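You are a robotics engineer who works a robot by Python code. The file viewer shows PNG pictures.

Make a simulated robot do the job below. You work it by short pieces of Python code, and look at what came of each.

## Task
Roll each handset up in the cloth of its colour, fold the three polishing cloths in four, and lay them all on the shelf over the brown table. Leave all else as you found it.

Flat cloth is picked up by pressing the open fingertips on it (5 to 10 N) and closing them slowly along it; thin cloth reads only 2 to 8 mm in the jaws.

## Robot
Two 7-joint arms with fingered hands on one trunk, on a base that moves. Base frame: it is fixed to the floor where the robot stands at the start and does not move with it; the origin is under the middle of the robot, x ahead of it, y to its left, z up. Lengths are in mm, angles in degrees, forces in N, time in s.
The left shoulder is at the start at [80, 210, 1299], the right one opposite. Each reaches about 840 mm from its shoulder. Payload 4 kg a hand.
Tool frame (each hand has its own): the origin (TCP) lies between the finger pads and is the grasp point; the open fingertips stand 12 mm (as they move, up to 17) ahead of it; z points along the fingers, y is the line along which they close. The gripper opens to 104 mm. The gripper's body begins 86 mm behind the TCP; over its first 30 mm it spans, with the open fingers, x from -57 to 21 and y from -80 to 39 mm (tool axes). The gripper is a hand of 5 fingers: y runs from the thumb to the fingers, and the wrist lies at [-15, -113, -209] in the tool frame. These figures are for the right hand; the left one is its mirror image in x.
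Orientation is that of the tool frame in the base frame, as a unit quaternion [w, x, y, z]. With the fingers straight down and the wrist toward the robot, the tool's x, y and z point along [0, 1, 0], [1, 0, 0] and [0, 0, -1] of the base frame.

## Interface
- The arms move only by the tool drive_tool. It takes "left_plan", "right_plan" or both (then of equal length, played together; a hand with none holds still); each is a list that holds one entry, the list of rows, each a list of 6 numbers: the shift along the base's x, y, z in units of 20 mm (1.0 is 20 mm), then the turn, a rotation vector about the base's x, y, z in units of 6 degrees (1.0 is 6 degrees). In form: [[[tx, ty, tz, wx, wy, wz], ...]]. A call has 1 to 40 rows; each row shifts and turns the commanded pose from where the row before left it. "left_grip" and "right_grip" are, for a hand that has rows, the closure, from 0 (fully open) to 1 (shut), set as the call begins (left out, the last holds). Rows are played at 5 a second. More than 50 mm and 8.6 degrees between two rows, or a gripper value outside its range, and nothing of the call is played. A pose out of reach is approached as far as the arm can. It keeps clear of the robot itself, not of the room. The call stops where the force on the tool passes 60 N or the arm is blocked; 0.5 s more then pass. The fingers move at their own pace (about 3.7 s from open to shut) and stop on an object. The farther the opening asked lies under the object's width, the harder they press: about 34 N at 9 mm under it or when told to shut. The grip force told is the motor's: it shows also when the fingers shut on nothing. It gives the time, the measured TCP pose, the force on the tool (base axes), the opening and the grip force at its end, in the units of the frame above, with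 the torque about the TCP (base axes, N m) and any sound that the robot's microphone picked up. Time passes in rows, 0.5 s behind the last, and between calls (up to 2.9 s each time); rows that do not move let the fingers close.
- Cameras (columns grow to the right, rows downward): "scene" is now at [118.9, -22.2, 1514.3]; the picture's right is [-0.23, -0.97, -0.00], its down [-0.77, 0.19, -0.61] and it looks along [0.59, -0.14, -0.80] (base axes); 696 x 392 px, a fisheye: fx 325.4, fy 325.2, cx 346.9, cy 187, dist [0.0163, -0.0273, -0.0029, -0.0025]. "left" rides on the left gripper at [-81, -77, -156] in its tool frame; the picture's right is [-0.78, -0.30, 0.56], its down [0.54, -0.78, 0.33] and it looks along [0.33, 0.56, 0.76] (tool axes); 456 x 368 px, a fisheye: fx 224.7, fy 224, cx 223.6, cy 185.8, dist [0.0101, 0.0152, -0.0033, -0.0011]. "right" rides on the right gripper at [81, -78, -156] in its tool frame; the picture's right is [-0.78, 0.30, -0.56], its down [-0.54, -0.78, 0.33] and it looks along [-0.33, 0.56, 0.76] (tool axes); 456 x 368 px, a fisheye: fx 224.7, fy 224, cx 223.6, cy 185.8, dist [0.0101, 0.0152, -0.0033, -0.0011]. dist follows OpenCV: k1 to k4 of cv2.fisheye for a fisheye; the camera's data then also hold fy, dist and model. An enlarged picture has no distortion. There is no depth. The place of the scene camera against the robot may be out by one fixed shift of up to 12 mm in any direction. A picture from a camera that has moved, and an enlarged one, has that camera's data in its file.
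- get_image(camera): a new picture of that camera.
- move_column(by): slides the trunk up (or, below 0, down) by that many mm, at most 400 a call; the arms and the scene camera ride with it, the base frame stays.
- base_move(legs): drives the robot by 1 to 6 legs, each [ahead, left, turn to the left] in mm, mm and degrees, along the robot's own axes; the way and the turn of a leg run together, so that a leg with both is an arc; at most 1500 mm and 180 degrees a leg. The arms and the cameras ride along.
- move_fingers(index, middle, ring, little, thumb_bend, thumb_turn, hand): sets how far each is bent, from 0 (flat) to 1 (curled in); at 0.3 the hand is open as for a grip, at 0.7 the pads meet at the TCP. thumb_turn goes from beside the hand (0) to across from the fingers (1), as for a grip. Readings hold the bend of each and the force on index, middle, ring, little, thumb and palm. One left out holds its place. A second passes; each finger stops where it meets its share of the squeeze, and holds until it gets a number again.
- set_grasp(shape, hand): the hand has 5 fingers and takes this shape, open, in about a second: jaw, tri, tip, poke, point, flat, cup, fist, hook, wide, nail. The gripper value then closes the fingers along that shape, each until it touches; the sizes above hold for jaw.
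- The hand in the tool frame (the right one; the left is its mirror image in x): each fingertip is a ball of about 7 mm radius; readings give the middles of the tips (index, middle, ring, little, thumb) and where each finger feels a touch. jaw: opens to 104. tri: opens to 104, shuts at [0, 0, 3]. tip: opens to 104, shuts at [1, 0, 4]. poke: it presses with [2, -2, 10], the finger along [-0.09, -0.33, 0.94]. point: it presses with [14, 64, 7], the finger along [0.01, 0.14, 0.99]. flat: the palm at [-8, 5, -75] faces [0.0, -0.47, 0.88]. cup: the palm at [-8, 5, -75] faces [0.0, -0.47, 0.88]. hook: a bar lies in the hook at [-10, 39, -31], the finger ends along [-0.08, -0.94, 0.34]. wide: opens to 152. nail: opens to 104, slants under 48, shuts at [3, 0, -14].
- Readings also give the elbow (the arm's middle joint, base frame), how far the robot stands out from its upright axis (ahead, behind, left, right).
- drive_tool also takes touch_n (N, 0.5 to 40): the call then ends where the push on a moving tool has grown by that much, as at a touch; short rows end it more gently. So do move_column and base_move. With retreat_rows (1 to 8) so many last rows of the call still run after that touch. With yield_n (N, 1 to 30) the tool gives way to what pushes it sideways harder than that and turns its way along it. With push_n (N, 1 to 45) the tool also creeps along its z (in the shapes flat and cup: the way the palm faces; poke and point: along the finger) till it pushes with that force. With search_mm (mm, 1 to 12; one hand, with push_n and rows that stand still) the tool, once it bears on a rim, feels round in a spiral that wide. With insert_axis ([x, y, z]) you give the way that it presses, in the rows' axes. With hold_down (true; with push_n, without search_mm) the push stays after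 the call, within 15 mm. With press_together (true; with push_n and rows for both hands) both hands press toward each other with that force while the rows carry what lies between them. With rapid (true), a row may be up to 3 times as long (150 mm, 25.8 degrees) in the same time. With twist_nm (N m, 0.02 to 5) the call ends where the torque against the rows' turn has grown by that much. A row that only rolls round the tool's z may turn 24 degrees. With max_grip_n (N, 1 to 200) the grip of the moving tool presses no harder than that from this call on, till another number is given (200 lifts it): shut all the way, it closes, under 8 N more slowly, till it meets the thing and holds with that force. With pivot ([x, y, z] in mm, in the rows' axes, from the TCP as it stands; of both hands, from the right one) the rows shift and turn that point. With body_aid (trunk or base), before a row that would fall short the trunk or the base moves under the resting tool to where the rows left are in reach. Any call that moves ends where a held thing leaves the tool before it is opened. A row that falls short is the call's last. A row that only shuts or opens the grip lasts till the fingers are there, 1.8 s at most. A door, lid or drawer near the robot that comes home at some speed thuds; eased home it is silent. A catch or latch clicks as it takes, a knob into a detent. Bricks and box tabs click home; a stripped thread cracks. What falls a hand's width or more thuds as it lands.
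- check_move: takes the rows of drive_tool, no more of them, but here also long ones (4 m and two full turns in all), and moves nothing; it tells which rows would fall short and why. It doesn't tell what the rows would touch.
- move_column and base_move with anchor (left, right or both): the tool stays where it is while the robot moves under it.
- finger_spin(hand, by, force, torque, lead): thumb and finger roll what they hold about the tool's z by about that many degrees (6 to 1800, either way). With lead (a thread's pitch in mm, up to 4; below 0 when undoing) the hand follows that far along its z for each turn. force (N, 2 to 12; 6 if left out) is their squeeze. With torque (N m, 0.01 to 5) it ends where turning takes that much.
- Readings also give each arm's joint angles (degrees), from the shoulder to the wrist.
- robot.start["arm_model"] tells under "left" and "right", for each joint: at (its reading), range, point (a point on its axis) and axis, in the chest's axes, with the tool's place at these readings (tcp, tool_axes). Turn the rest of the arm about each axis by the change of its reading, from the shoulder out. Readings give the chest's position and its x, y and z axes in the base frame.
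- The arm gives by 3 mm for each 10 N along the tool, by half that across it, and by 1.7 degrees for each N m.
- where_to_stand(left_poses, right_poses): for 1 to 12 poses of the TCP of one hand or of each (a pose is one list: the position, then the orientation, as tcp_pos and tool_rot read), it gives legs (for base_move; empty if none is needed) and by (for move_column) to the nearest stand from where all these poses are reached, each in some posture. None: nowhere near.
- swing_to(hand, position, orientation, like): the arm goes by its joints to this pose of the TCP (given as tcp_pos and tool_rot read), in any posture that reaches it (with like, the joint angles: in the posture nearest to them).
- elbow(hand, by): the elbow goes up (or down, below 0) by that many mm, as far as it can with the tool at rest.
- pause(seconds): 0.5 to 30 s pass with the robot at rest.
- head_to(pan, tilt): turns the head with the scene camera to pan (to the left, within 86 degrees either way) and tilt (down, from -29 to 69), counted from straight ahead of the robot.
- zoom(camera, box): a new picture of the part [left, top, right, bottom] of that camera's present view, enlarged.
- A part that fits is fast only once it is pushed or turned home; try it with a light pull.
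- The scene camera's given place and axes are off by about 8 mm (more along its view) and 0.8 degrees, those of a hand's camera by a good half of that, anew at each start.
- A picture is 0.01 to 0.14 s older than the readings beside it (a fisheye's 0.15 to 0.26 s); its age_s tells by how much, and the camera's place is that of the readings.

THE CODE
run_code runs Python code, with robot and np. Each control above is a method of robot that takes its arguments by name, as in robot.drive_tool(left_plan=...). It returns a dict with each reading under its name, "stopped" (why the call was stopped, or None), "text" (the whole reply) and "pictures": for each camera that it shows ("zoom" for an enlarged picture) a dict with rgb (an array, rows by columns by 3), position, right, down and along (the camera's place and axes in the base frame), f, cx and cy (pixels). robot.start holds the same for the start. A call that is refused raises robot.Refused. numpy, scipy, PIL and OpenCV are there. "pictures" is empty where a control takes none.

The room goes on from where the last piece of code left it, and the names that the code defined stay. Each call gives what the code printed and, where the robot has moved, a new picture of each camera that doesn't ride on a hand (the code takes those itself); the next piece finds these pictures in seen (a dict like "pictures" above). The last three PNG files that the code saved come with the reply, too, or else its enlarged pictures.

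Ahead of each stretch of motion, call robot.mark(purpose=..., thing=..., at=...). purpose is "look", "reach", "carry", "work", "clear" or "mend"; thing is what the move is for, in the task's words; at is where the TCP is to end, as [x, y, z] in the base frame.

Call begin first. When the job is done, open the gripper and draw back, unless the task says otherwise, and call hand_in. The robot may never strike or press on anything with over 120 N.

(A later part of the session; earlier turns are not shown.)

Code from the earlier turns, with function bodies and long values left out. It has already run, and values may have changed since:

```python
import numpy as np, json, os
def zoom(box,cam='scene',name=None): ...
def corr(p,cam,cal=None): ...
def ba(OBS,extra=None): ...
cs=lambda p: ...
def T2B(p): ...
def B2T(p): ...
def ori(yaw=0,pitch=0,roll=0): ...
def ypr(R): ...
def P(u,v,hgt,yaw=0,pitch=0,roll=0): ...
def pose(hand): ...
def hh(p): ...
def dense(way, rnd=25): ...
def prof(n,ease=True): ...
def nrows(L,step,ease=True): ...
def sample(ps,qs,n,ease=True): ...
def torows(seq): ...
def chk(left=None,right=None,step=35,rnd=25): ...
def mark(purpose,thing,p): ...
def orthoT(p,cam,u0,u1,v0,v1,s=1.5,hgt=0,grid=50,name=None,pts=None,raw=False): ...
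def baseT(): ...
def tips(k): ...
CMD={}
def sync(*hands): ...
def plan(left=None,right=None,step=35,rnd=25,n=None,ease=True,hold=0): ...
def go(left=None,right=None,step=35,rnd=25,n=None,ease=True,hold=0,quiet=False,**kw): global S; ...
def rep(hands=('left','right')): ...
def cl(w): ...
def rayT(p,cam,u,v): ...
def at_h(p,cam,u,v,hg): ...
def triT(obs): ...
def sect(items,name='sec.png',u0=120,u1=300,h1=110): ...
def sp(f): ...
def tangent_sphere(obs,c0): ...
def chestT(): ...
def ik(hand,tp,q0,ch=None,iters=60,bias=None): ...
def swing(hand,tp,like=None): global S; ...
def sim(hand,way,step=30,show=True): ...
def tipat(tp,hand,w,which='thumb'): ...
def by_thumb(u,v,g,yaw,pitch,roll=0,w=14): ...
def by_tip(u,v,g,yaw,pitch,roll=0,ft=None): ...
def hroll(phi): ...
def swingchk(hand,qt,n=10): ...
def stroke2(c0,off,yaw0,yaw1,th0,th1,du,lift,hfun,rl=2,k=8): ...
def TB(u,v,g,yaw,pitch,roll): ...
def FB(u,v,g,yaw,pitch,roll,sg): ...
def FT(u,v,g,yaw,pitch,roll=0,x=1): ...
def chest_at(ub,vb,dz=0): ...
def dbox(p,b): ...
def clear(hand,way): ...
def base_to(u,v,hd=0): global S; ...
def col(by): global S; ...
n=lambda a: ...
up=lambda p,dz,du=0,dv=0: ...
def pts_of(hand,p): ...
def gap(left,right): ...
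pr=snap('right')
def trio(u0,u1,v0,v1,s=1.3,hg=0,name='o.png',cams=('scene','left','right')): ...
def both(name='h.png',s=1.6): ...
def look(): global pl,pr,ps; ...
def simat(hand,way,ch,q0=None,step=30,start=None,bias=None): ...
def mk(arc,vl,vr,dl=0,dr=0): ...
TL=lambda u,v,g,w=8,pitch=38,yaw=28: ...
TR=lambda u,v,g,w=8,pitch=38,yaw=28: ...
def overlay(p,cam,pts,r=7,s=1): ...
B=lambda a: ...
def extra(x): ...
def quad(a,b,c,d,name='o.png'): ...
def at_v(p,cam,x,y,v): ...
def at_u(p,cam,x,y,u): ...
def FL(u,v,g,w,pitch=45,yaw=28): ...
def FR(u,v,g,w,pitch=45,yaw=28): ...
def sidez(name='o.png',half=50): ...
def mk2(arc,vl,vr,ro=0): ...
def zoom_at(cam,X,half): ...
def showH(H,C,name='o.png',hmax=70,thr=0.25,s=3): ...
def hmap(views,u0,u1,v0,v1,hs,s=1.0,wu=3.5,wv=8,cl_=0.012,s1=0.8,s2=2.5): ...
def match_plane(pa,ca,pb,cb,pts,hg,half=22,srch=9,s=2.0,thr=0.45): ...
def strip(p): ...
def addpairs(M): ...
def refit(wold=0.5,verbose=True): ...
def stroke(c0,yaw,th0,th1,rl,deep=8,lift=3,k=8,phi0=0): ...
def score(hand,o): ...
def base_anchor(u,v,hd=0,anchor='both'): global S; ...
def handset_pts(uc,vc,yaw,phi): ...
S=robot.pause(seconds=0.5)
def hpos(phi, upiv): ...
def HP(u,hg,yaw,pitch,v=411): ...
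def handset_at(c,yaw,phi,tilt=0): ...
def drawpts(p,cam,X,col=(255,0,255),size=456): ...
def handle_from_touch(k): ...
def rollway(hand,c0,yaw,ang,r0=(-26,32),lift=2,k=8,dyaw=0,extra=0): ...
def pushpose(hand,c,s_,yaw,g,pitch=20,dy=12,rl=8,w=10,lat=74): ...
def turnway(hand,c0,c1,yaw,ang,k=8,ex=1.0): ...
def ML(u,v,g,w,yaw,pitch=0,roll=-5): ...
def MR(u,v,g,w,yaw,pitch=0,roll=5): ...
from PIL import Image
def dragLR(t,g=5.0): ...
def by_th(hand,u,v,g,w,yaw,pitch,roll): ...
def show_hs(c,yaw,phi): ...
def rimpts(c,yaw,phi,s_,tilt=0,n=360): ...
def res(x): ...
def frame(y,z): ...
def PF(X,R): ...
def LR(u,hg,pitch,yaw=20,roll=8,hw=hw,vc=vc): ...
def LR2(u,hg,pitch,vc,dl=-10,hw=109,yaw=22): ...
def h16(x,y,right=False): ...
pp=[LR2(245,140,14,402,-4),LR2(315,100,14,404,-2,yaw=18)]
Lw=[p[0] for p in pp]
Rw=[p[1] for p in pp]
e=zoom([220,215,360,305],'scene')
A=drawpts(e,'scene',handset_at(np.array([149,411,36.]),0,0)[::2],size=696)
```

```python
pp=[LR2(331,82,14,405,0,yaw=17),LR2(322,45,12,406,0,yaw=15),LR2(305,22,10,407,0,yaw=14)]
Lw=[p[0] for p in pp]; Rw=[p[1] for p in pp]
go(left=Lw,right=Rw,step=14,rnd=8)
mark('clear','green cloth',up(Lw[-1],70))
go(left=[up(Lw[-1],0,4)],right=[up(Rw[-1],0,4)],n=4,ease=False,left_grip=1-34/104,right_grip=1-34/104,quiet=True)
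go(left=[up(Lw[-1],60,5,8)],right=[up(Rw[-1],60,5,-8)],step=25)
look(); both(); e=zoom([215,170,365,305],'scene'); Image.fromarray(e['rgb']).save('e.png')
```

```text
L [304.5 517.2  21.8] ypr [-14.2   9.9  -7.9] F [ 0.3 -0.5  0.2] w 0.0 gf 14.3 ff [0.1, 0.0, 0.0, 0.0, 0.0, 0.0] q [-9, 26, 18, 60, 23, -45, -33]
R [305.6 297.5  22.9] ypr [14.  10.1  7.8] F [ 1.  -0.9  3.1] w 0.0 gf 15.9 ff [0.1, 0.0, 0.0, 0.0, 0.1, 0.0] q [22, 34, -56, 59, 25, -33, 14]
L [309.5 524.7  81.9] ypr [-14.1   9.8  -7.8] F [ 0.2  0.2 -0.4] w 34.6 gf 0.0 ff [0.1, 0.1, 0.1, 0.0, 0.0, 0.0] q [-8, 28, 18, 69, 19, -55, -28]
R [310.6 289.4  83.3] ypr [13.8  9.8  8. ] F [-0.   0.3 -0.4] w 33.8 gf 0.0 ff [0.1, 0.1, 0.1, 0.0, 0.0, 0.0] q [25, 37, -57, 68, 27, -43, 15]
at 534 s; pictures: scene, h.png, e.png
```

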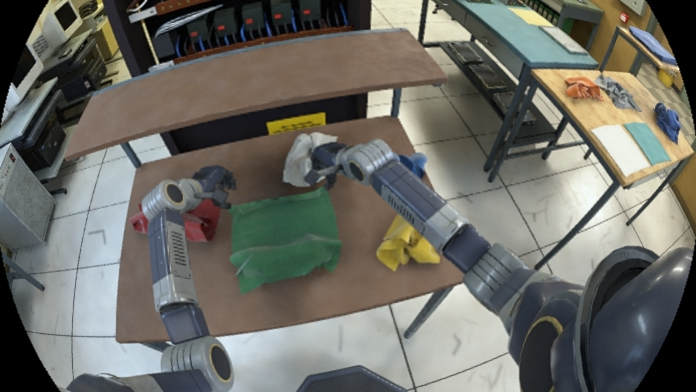

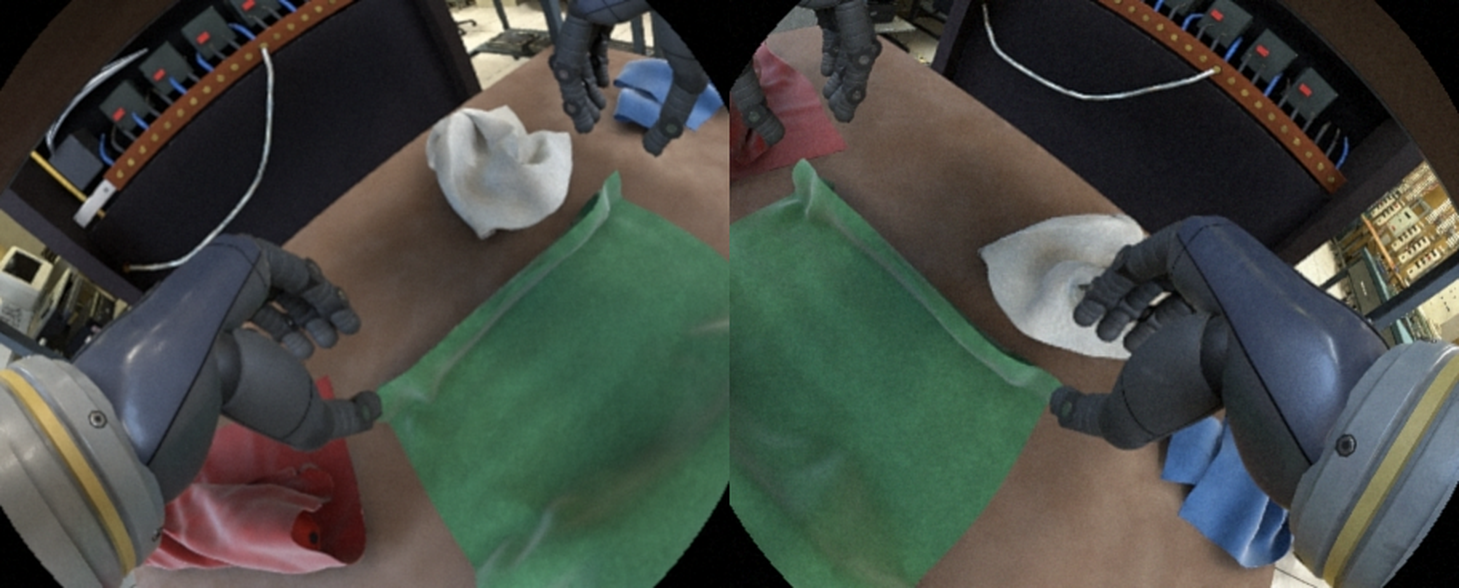

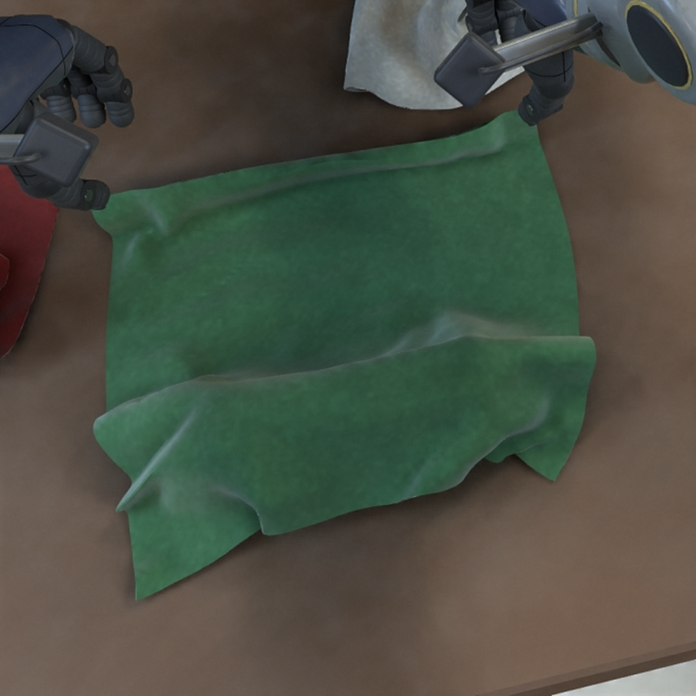

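```python
Gc=P(149,398,35,0,10,0)
mark('reach','green handset',Gc)
base_to(-430,411,0); rep()
Lw=[P(170,480,105,-6,10,-3),P(138,399,98,0,10,0)]; Rw=[P(150,260,110,35,25,4),P(90,215,100,55,38,0)]
sim('left',Lw+[Gc]); sim('right',Rw); gap(Lw+[Gc],Rw)
```

```text
base None [-428.8  412.9   -0.1] None
L [197.5 566.7  81.7] ypr [-13.9  10.   -8. ] F [ 1.  -0.2  0.3] w 34.6 gf 0.1 ff [0.1, 0.1, 0.0, 0.1, 0.0, 0.1] q [-8, 28, 18, 69, 19, -55, -28]
R [199.3 331.4  83.1] ypr [14.1  9.8  8. ] F [-0.4 -0.1 -0.1] w 33.8 gf 0.1 ff [0.0, 0.0, 0.1, 0.0, 0.0, 0.0] q [25, 37, -57, 68, 27, -43, 15]
end [-38.  25.  11.  63. -32. -48.  39.   0.] min [-39.  23.  11.  63. -32. -58. -28.   0.] max [ -8.  28.  18.  79.  19. -48.  39.   0.] elbow [-265.   552.9  213.7]
end [ 69.  28. -65.  68. 103. -64. -93.   0.] min [ 25.  27. -69.  67.  28. -64. -93.   0.] max [ 69.  38. -57.  78. 103. -38.  15.   0.] elbow [-318.5   74.6  223.9]
hand gap min 73 at 30 end 73
at 535 s; pictures: scene
```

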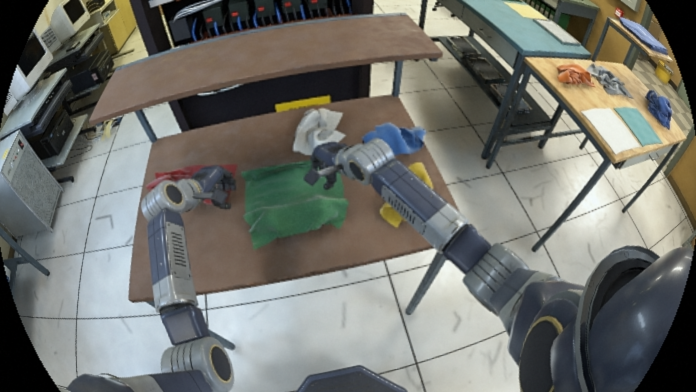

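```python
Rw=[P(140,260,110,28,22,4),P(70,205,110,40,35,0)]
sim('right',Rw); gap(Lw+[Gc],Rw)
go(left=Lw,right=Rw,step=32,left_grip=1-45/104)
look(); both(); trio(50,340,250,580,s=1.5)
```

```text
end [ 93.  13. -76.  86.  82. -58. -79.   0.] min [ 25.  13. -76.  67.  28. -58. -79.   0.] max [ 93.  38. -57.  87.  82. -40.  15.   0.] elbow [-372.2  139.3  200.8]
hand gap min 74 at 29 end 74
L [138.4 398.   98.4] ypr [-0.1 10.3  0.3] F [-0.2 -0.4 -0.6] w 43.3 gf 0.0 ff [0.0, 0.0, 0.0, 0.0, 0.0, 0.0] q [-38, 24, 10, 76, -29, -59, 34]
R [ 70.9 204.3 110.3] ypr [39.8 35.3  0.1] F [ 0.  -0.5  0.1] w 33.8 gf 0.1 ff [0.0, 0.1, 0.1, 0.0, 0.1, 0.0] q [92, 11, -74, 86, 81, -60, -80]
at 537 s; pictures: scene, h.png, o.png
```

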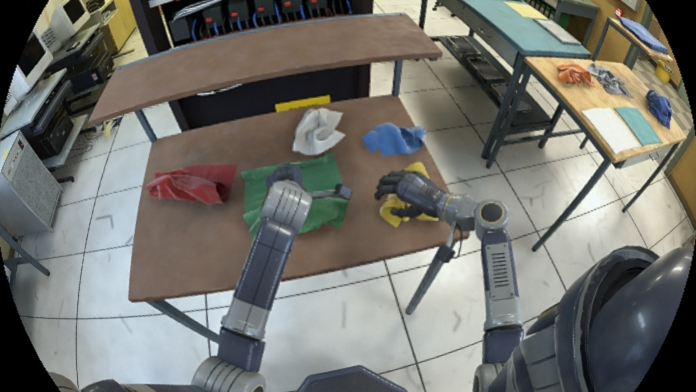

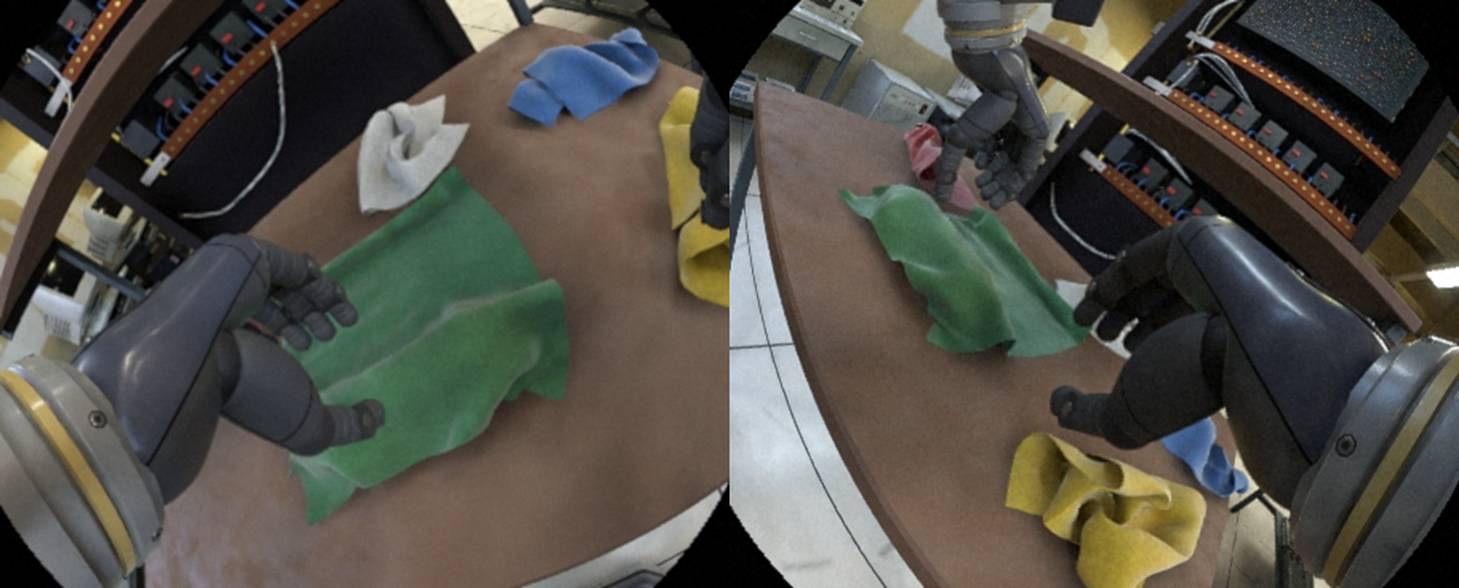

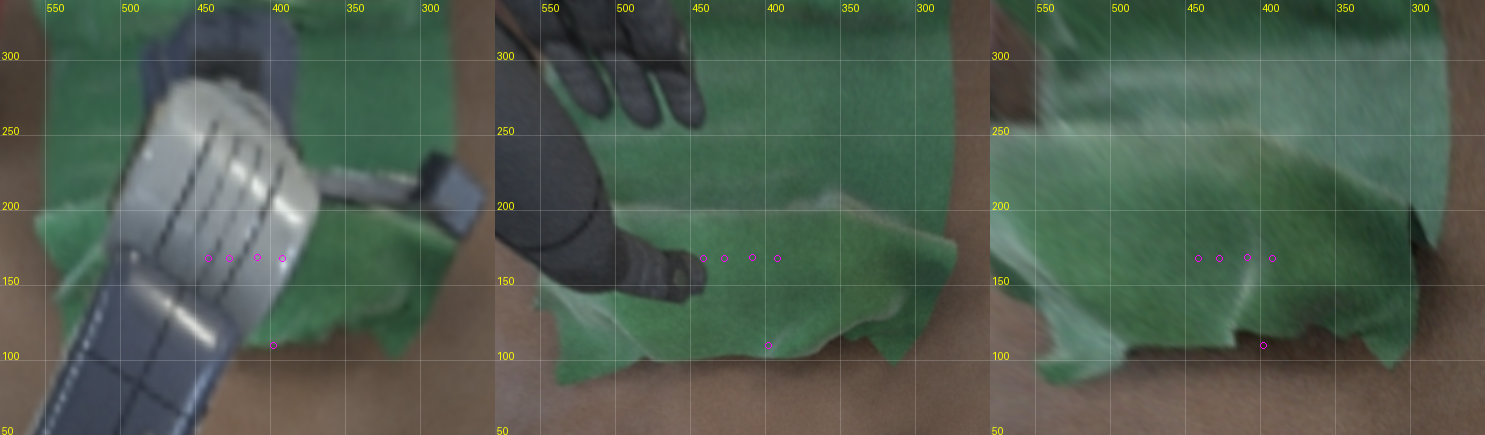

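```python
go(left=[P(145,398,60,0,10,0),Gc],step=16)
go(left=[Gc],n=1,hold=7,left_grip=1,max_grip_n=20)
print(S['left_fingertips']); print(np.round(tips('left'),1))
look(); both()
```

```text
L [149.6 396.8  35.1] ypr [-0.3 10.3  0.2] F [ 0.2 -0.6  0.4] w 43.3 gf 0.1 ff [0.0, 0.0, 0.1, 0.1, 0.0, 0.0] q [-37, 25, 9, 64, -32, -48, 40]
L [149.5 397.   35.8] ypr [-0.1  9.8  0.2] F [1.1 0.4 3.3] w 10.6 gf 19.8 ff [5.0, 1.1, 0.5, 0.0, 4.2, 0.0] q [-37, 25, 10, 63, -32, -48, 39]
[[-4.6, 14.7, 5.4], [11.6, 11.8, 5.6], [27.9, 7.2, 1.0], [42.8, 4.3, -11.6], [-4.1, -27.9, 4.1]]
[[164.8 392.3  33. ]
 [162.1 408.5  32.3]
 [156.8 424.8  36.1]
 [151.8 439.7  48.1]
 [122.6 392.9  27. ]]
at 543 s; pictures: scene, h.png
```

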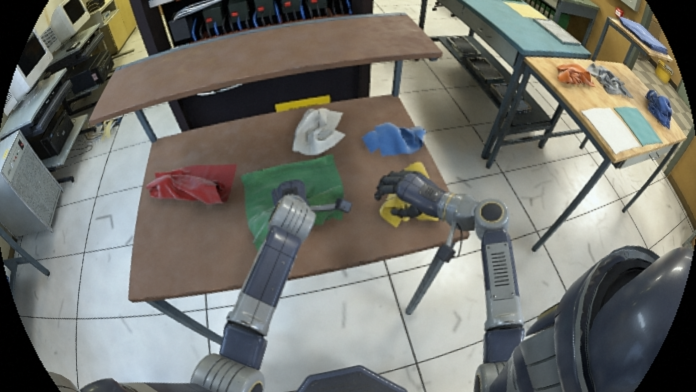

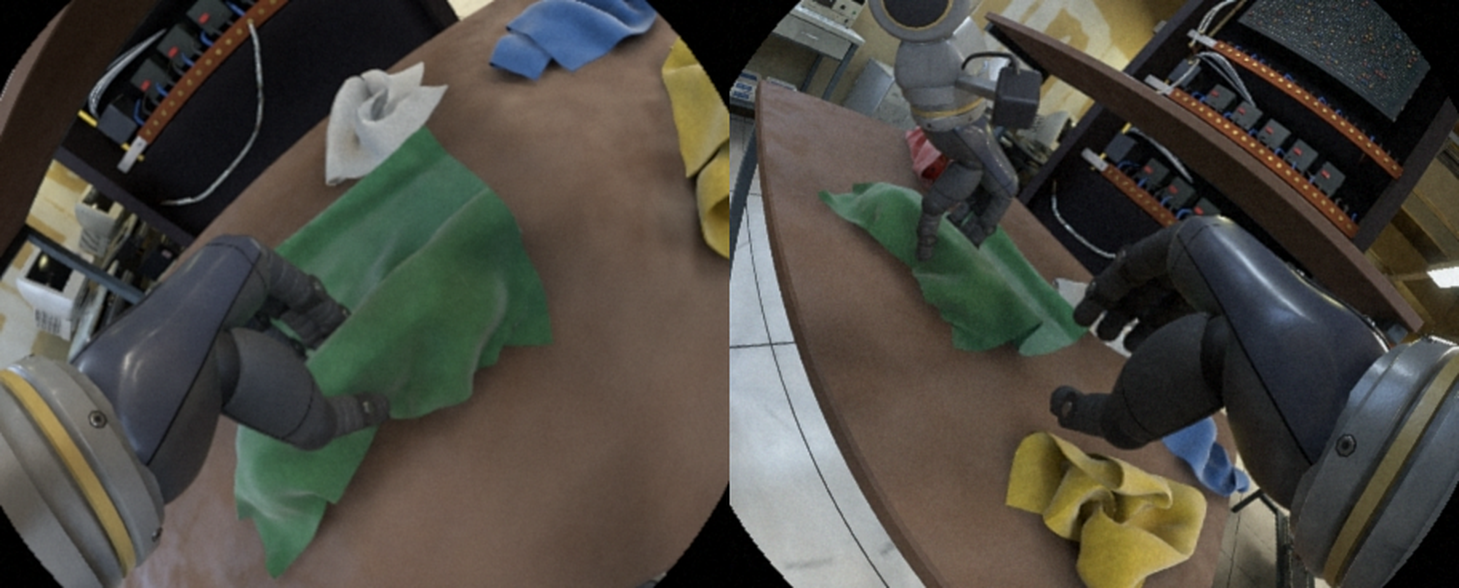

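```python
go(left=[Gc],n=1,hold=3,left_grip=1,max_grip_n=26)
print(S['left_fingertips'],S['left_bend']); print(np.round(tips('left'),1))
look(); zl=zoom([150,130,350,330],'left'); zr=zoom([60,90,220,250],'right')
Image.fromarray(np.hstack([zl['rgb'],zr['rgb']])).resize((1500,750),Image.LANCZOS).save('q.png')
```

```text
L [149.4 397.5  36.7] ypr [0.2 9.6 0. ] F [1.1 1.7 4.4] w 3.0 gf 25.6 ff [4.9, 0.8, 0.2, 0.2, 11.0, 0.0] q [-37, 25, 10, 64, -32, -49, 39]
[[-5.9, 12.8, 5.9], [10.3, 9.2, 6.7], [26.7, 5.0, 0.2], [41.9, 2.3, -12.0], [-7.8, -27.7, 4.9]] [0.62, 0.67, 0.71, 0.72, 0.59, 0.97]
[[163.1 391.6  33. ]
 [159.6 407.8  31.6]
 [154.3 424.2  37.3]
 [149.5 439.4  48.9]
 [123.  389.6  27.2]]
at 546 s; pictures: scene, q.png
```

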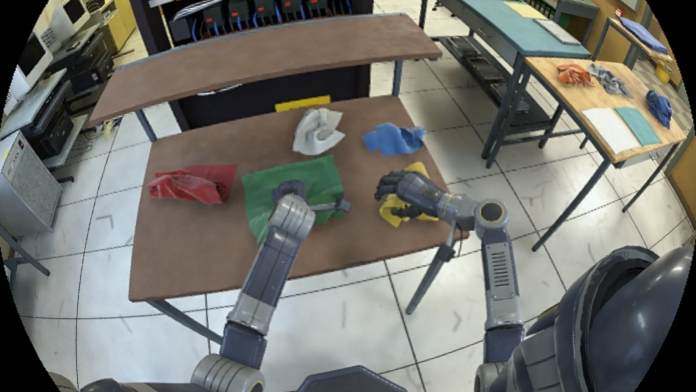

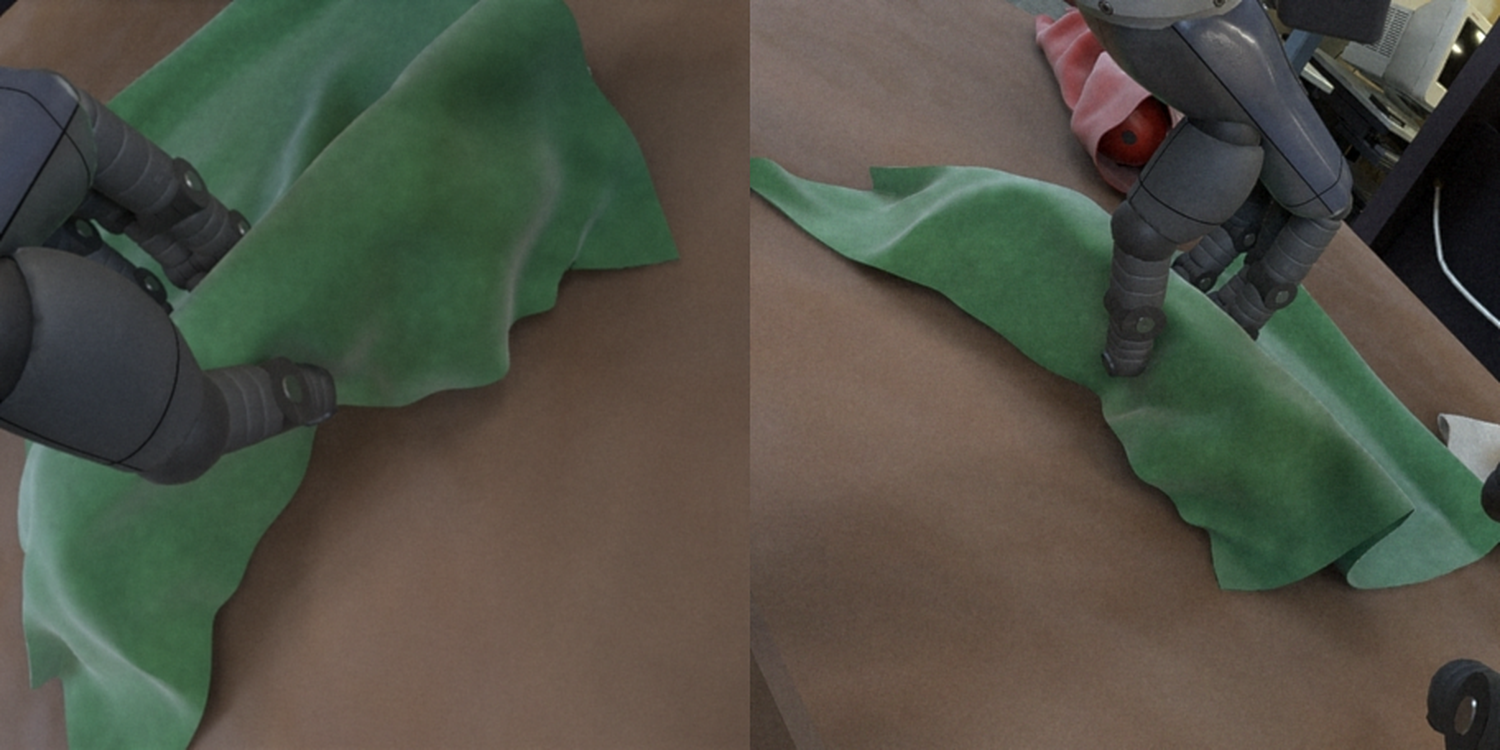

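```python
L1=P(140,398,75,-16,10,0)
mark('work','green handset',P(200,398,38,-16,10,0))
go(left=[P(148,398,50,-4,10,0),L1],step=12)
print(S['left_fingertips'],S['left_bend']); print(np.round(tips('left'),1))
look(); both(); e=zoom([215,160,375,280],'scene'); Image.fromarray(e['rgb']).save('e.png')
```

```text
L [140.4 396.7  74.9] ypr [-16.1   9.8  -0.2] F [ 1.6 -0.2 -3. ] w 0.0 gf 22.6 ff [2.0, 0.0, 0.0, 0.0, 8.2, 0.1] q [-31, 22, 7, 75, -10, -50, 10]
[[-5.0, 12.1, 6.9], [11.9, 7.7, 5.9], [26.7, 5.0, 0.2], [42.3, 0.4, -11.6], [-9.9, -28.0, 5.4]] [0.61, 0.67, 0.71, 0.72, 0.6, 0.96]
[[151.5 388.2  70.2]
 [151.9 405.7  70.4]
 [152.5 420.9  75.5]
 [150.6 437.8  86.2]
 [112.  394.5  64.8]]
at 549 s; pictures: scene, h.png, e.png
```

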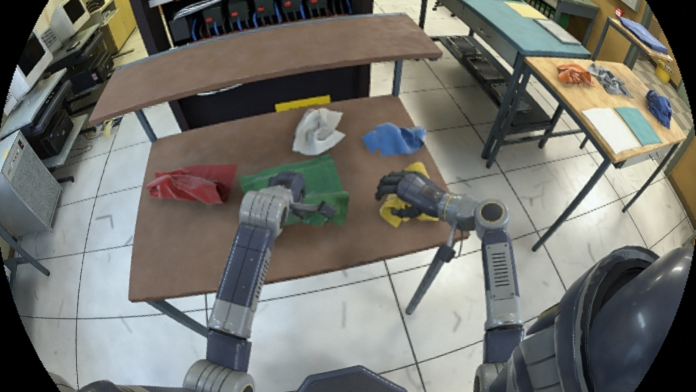

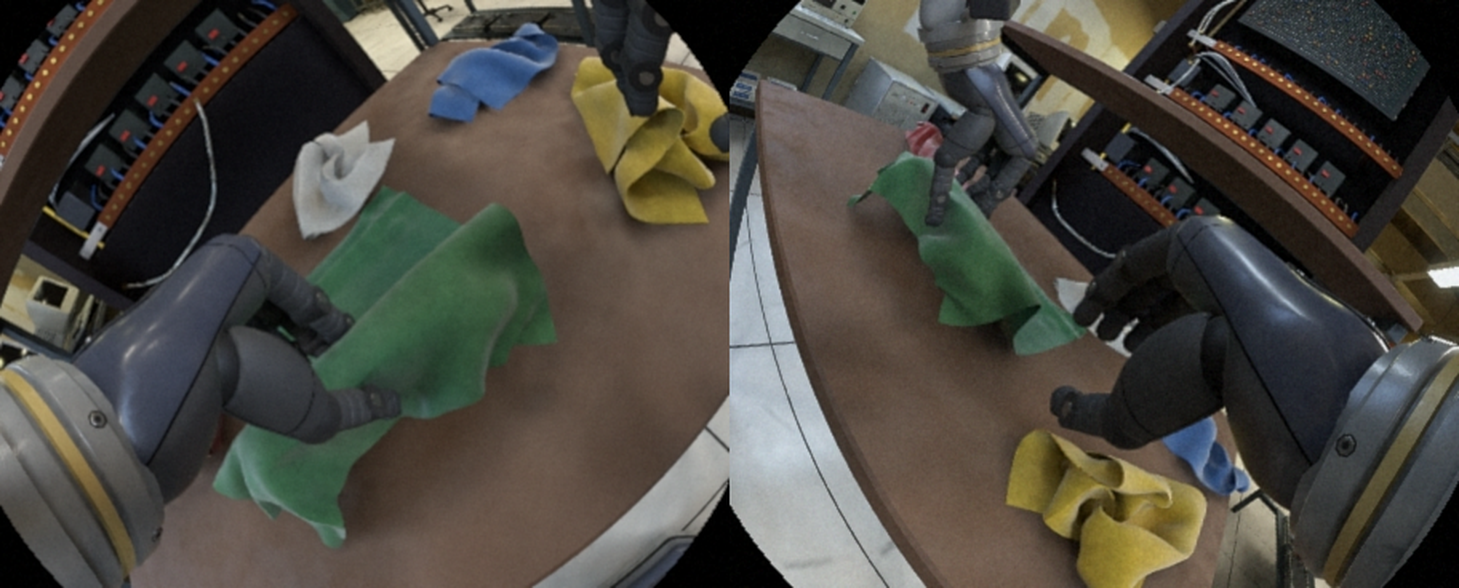

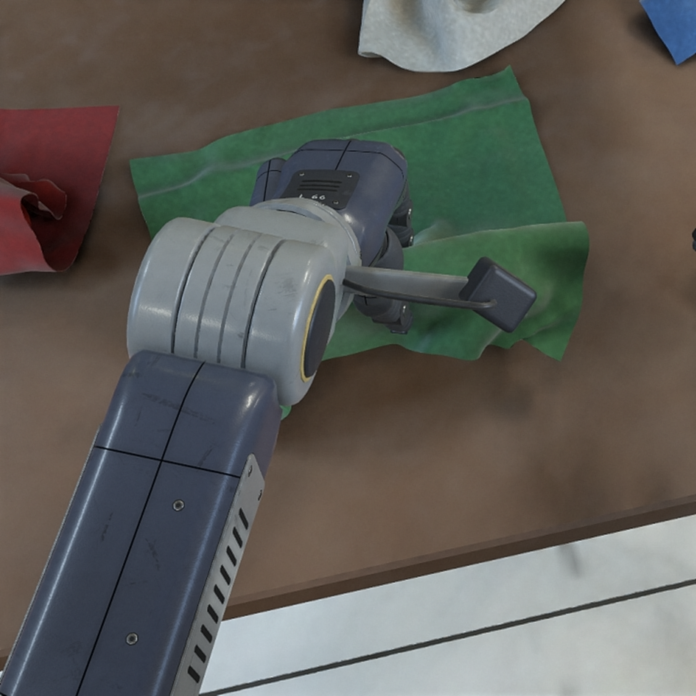

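```python
Lw=[P(105,398,165,-16,12,0),P(50,398,250,-16,14,0),P(30,398,258,-16,14,0)]
print(score('left',sim('left',Lw))); gap(Lw,[CMD['right']])
go(left=Lw,step=20)
print(S['left_fingertips']); print(np.round(tips('left'),1))
look(); both(); e=zoom([215,160,375,300],'scene'); Image.fromarray(e['rgb']).save('e.png')
```

```text
end [-39.  21.   3. 115. -16. -86.  13.   0.] min [-39.  20.   3.  74. -16. -86.  10.   0.] max [-31.  22.   7. 115. -10. -50.  13.   0.] elbow [-282.5  566.9  205.6]
(29, 6, 0)
hand gap min 122 at 0 end 197
L [ 30.  396.9 258.1] ypr [-16.1  13.7   0.2] F [ 0.7  0.2 -3.3] w 0.8 gf 25.8 ff [5.5, 3.2, 0.1, 0.0, 8.8, 0.0] q [-38, 21, 2, 115, -16, -87, 13]
[[-7.3, 11.2, 5.9], [6.5, 9.0, 6.9], [27.6, 3.9, 0.0], [42.3, 0.4, -11.6], [-10.3, -28.3, 4.7]]
[[ 39.8 386.5 255. ]
 [ 41.8 400.3 253.6]
 [ 41.2 422.4 259.1]
 [ 39.4 438.2 269.6]
 [  1.8 394.3 246.8]]
at 553 s; pictures: scene, h.png, e.png
```

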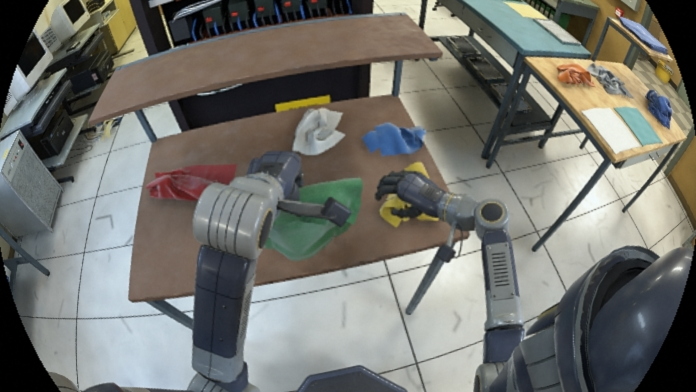

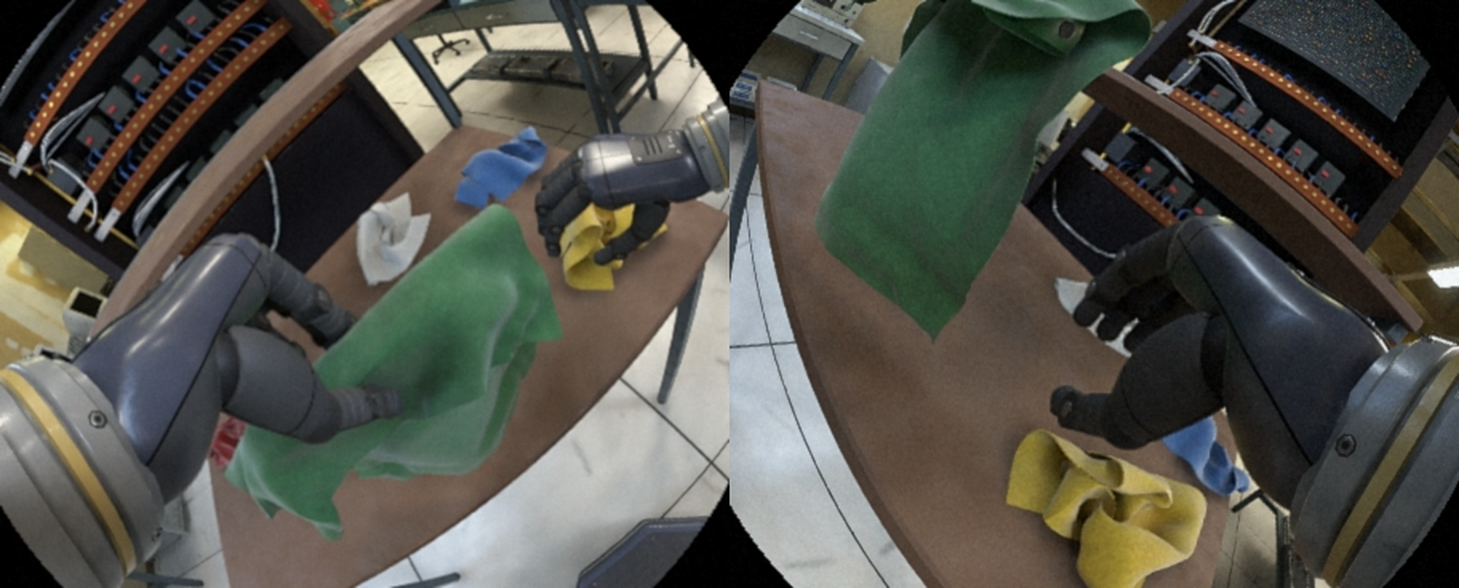

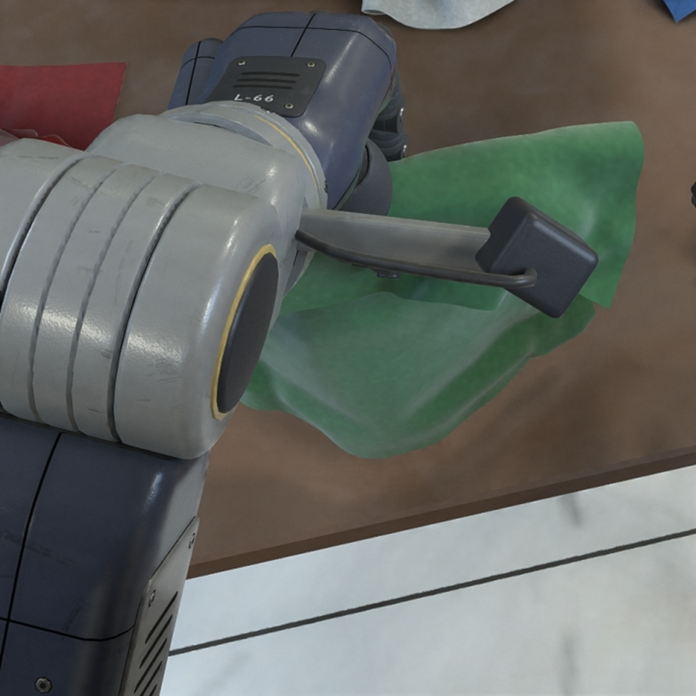

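```python
zr=zoom([40,0,280,240],'right'); zl=zoom([120,110,380,368],'left')
Image.fromarray(np.hstack([zl['rgb'],zr['rgb']])).resize((1500,750),Image.LANCZOS).save('q.png')
for nm,obs in [('right corner',[(pr,'right',*h16(935,340,1)),(e,'scene',593,305)]),('belly',[(pr,'right',*h16(818,235,1)),(e,'scene',370,458)])]:
    X,er=triT(obs); print(nm,X.round(),er)
```

```text
right corner [ 83. 291.  26.] [6.5 6.5]
belly [ 32. 434.   7.] [0.5 0.5]
at 555 s; pictures: q.png
```

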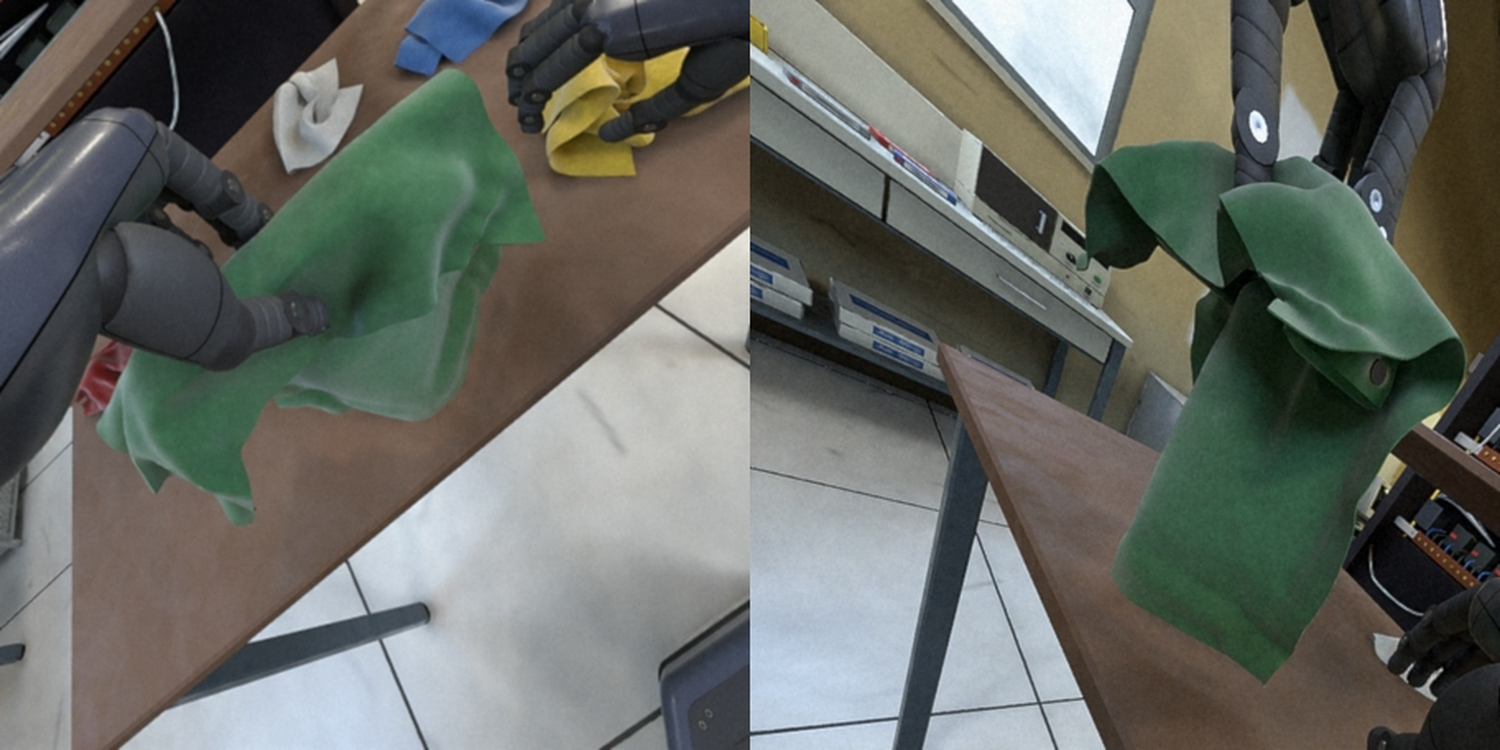

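```python
z3=zoom([150,0,280,90],'right')
ims=[]
for c,yw,ph,tl in (([21,410,253],0,0,0),):
    ims.append(np.array(drawpts(z3,'right',handset_at(np.array(c,float),yw,ph,tl),size=750)))
g=np.clip((z3['rgb']/255.)**0.5*255,0,255).astype(np.uint8)
Image.fromarray(np.hstack([np.array(Image.fromarray(g).resize((750,750),Image.LANCZOS)),ims[0]])).save('q.png')
```

```text
at 555 s; pictures: q.png
```

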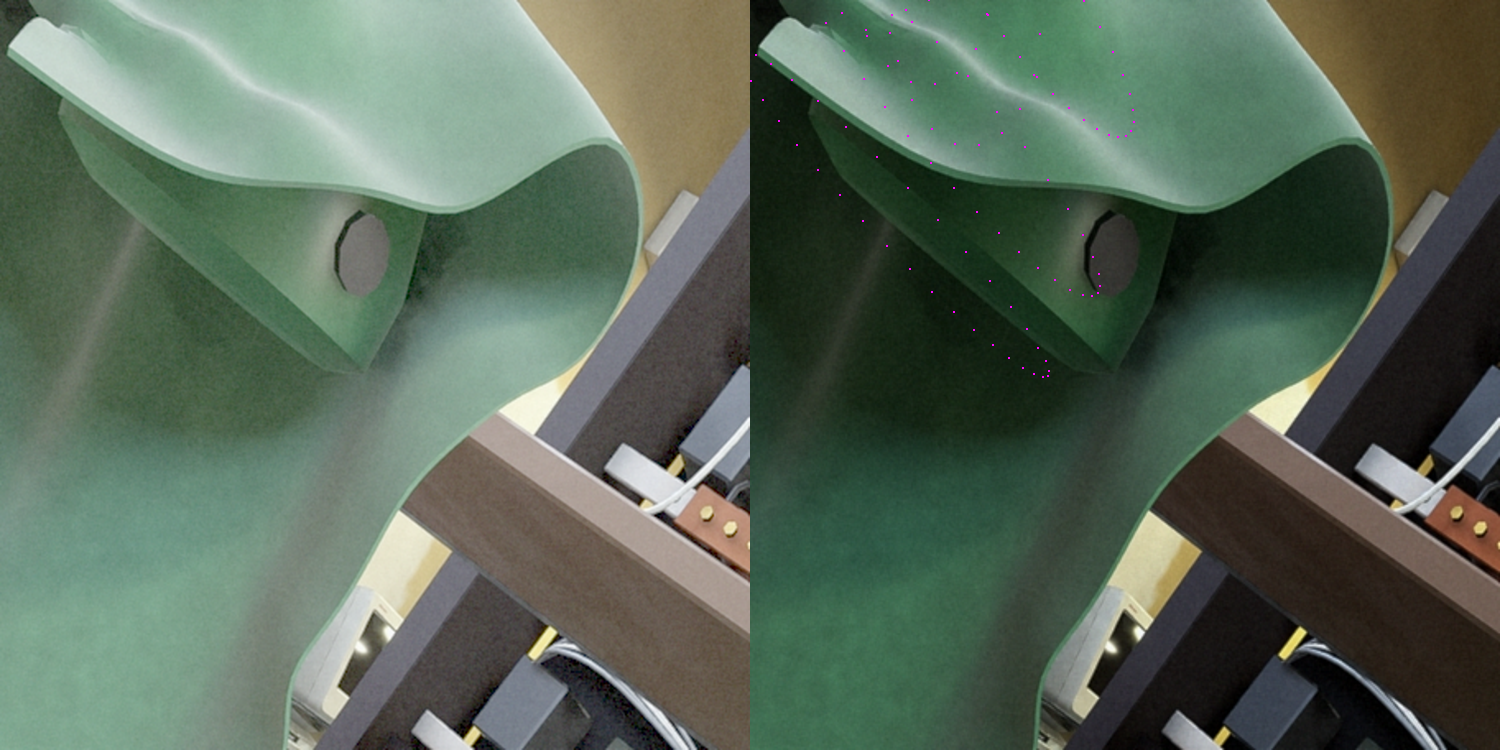

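```python
Lw=[P(58,398,240,-18,14,0),P(105,398,192,-20,13,0),P(170,398,120,-21,12,0)]
go(left=Lw,step=16)
look(); both(); e=zoom([215,160,375,300],'scene'); Image.fromarray(e['rgb']).save('e.png')
```

```text
L [170.8 397.5 120. ] ypr [-20.9  12.    0.2] F [-0.7 -0.8 -1.6] w 0.8 gf 25.3 ff [5.5, 3.0, 0.1, 0.1, 8.7, 0.0] q [-28, 28, 9, 75, -3, -53, -2]
at 559 s; pictures: scene, h.png, e.png
```

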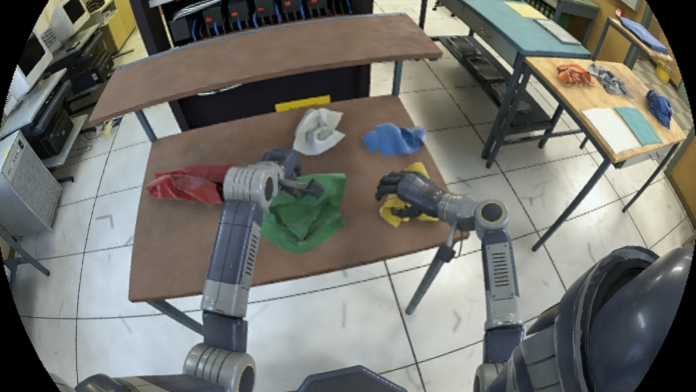

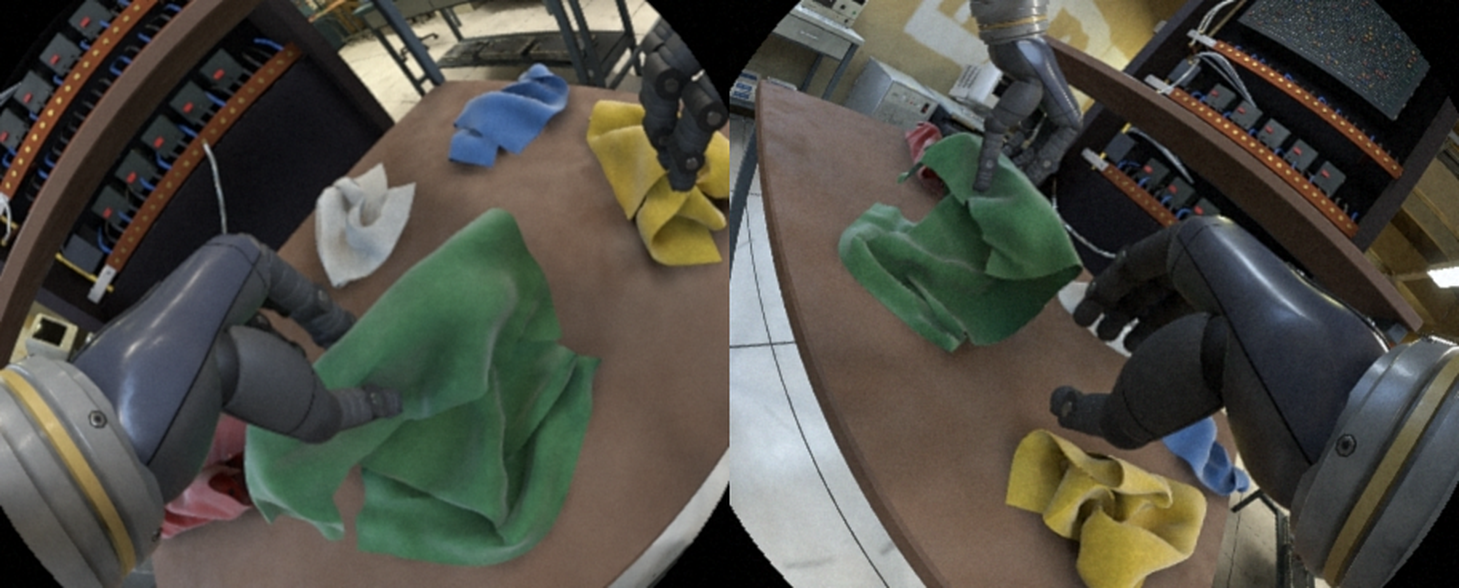

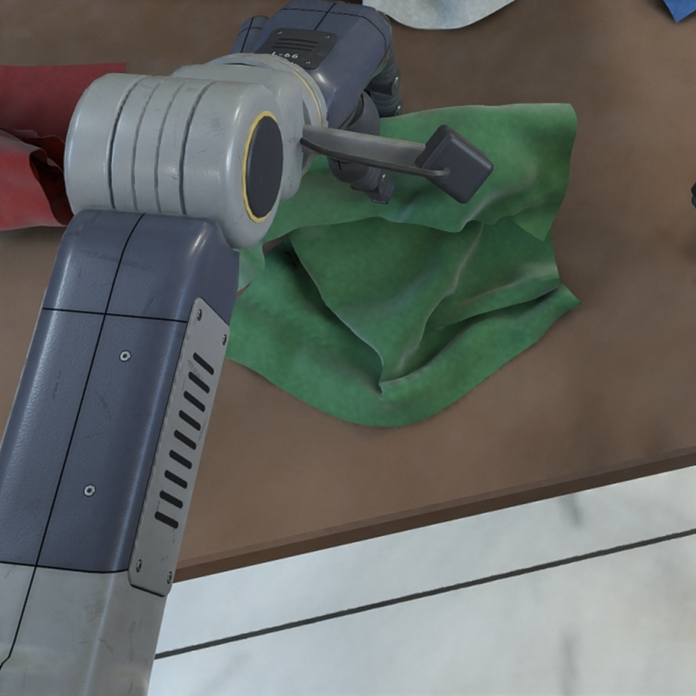

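```python
Lw=[P(225,398,82,-21,12,0),P(272,398,52,-21,13,0)]
print(score('left',sim('left',Lw)))
go(left=Lw,step=16)
look(); both(); e=zoom([215,160,375,300],'scene'); Image.fromarray(e['rgb']).save('e.png')
```

```text
end [-21.  47.   9.  30.   2. -28. -11.   0.] min [-28.  28.   9.  30.  -3. -53. -11.   0.] max [-21.  47.   9.  74.   2. -28.  -2.   0.] elbow [-156.4  547.   275.9]
(28, 10, 0)
L [271.5 397.6  52. ] ypr [-21.   12.7   0.3] F [ 0.4  0.1 -2.2] w 0.8 gf 26.3 ff [5.6, 3.1, 0.2, 0.0, 8.6, 0.0] q [-21, 47, 8, 32, 1, -29, -10]
at 561 s; pictures: scene, h.png, e.png
```

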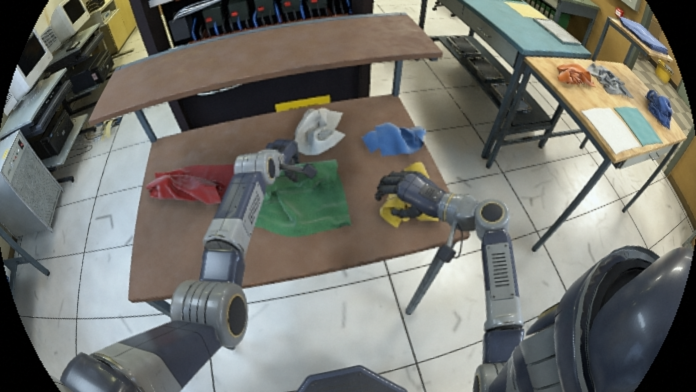

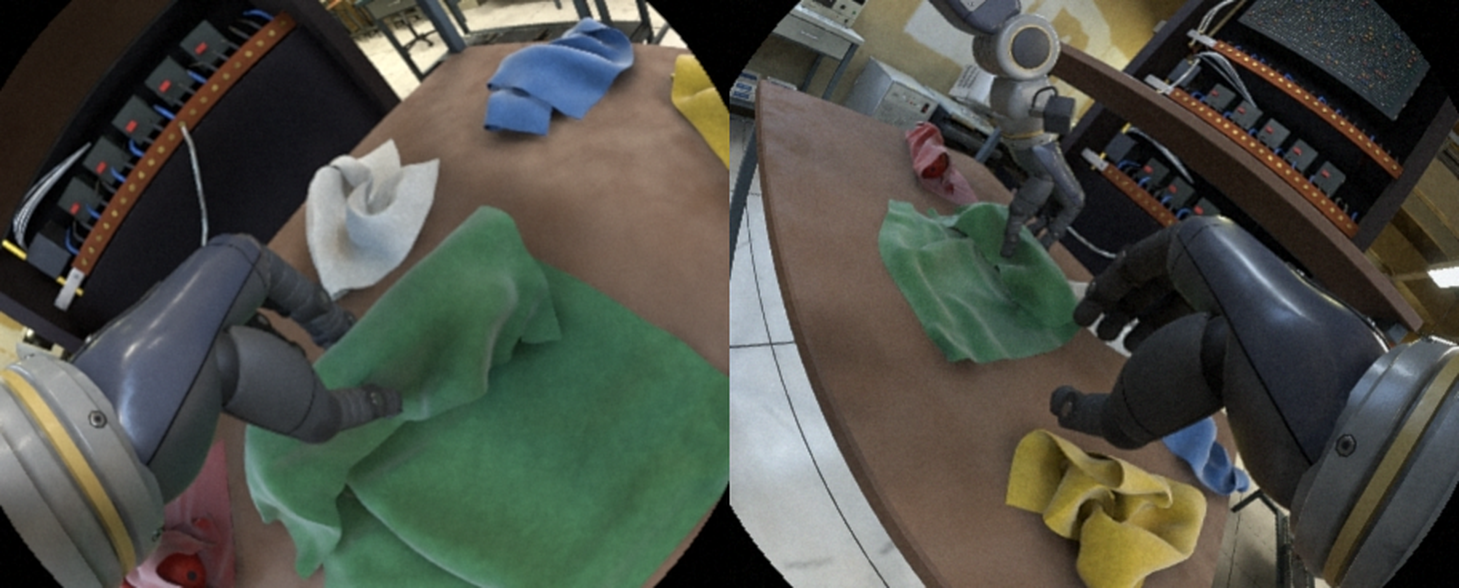

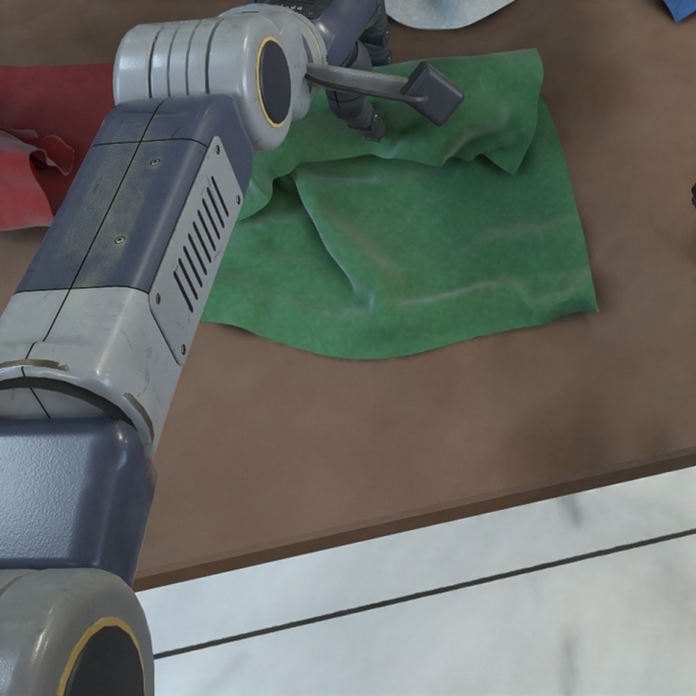

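```python
go(left=[P(277,398,45,-21,13,0),P(278,398,40.5,-21,13,0)],step=6,hold=1)
print(np.round(tips('left'),1))
```

```text
L [278.4 397.1  43. ] ypr [-21.   12.7   0.3] F [-1.1 -0.4  1.4] w 0.8 gf 25.7 ff [5.5, 3.4, 0.1, 0.0, 9.5, 0.0] q [-20, 50, 8, 25, 2, -25, -11]
[[288.1 386.5  39.8]
 [290.4 399.6  38.3]
 [291.8 421.6  44. ]
 [291.5 437.4  54.6]
 [250.  397.   32.1]]
at 563 s; pictures: scene
```

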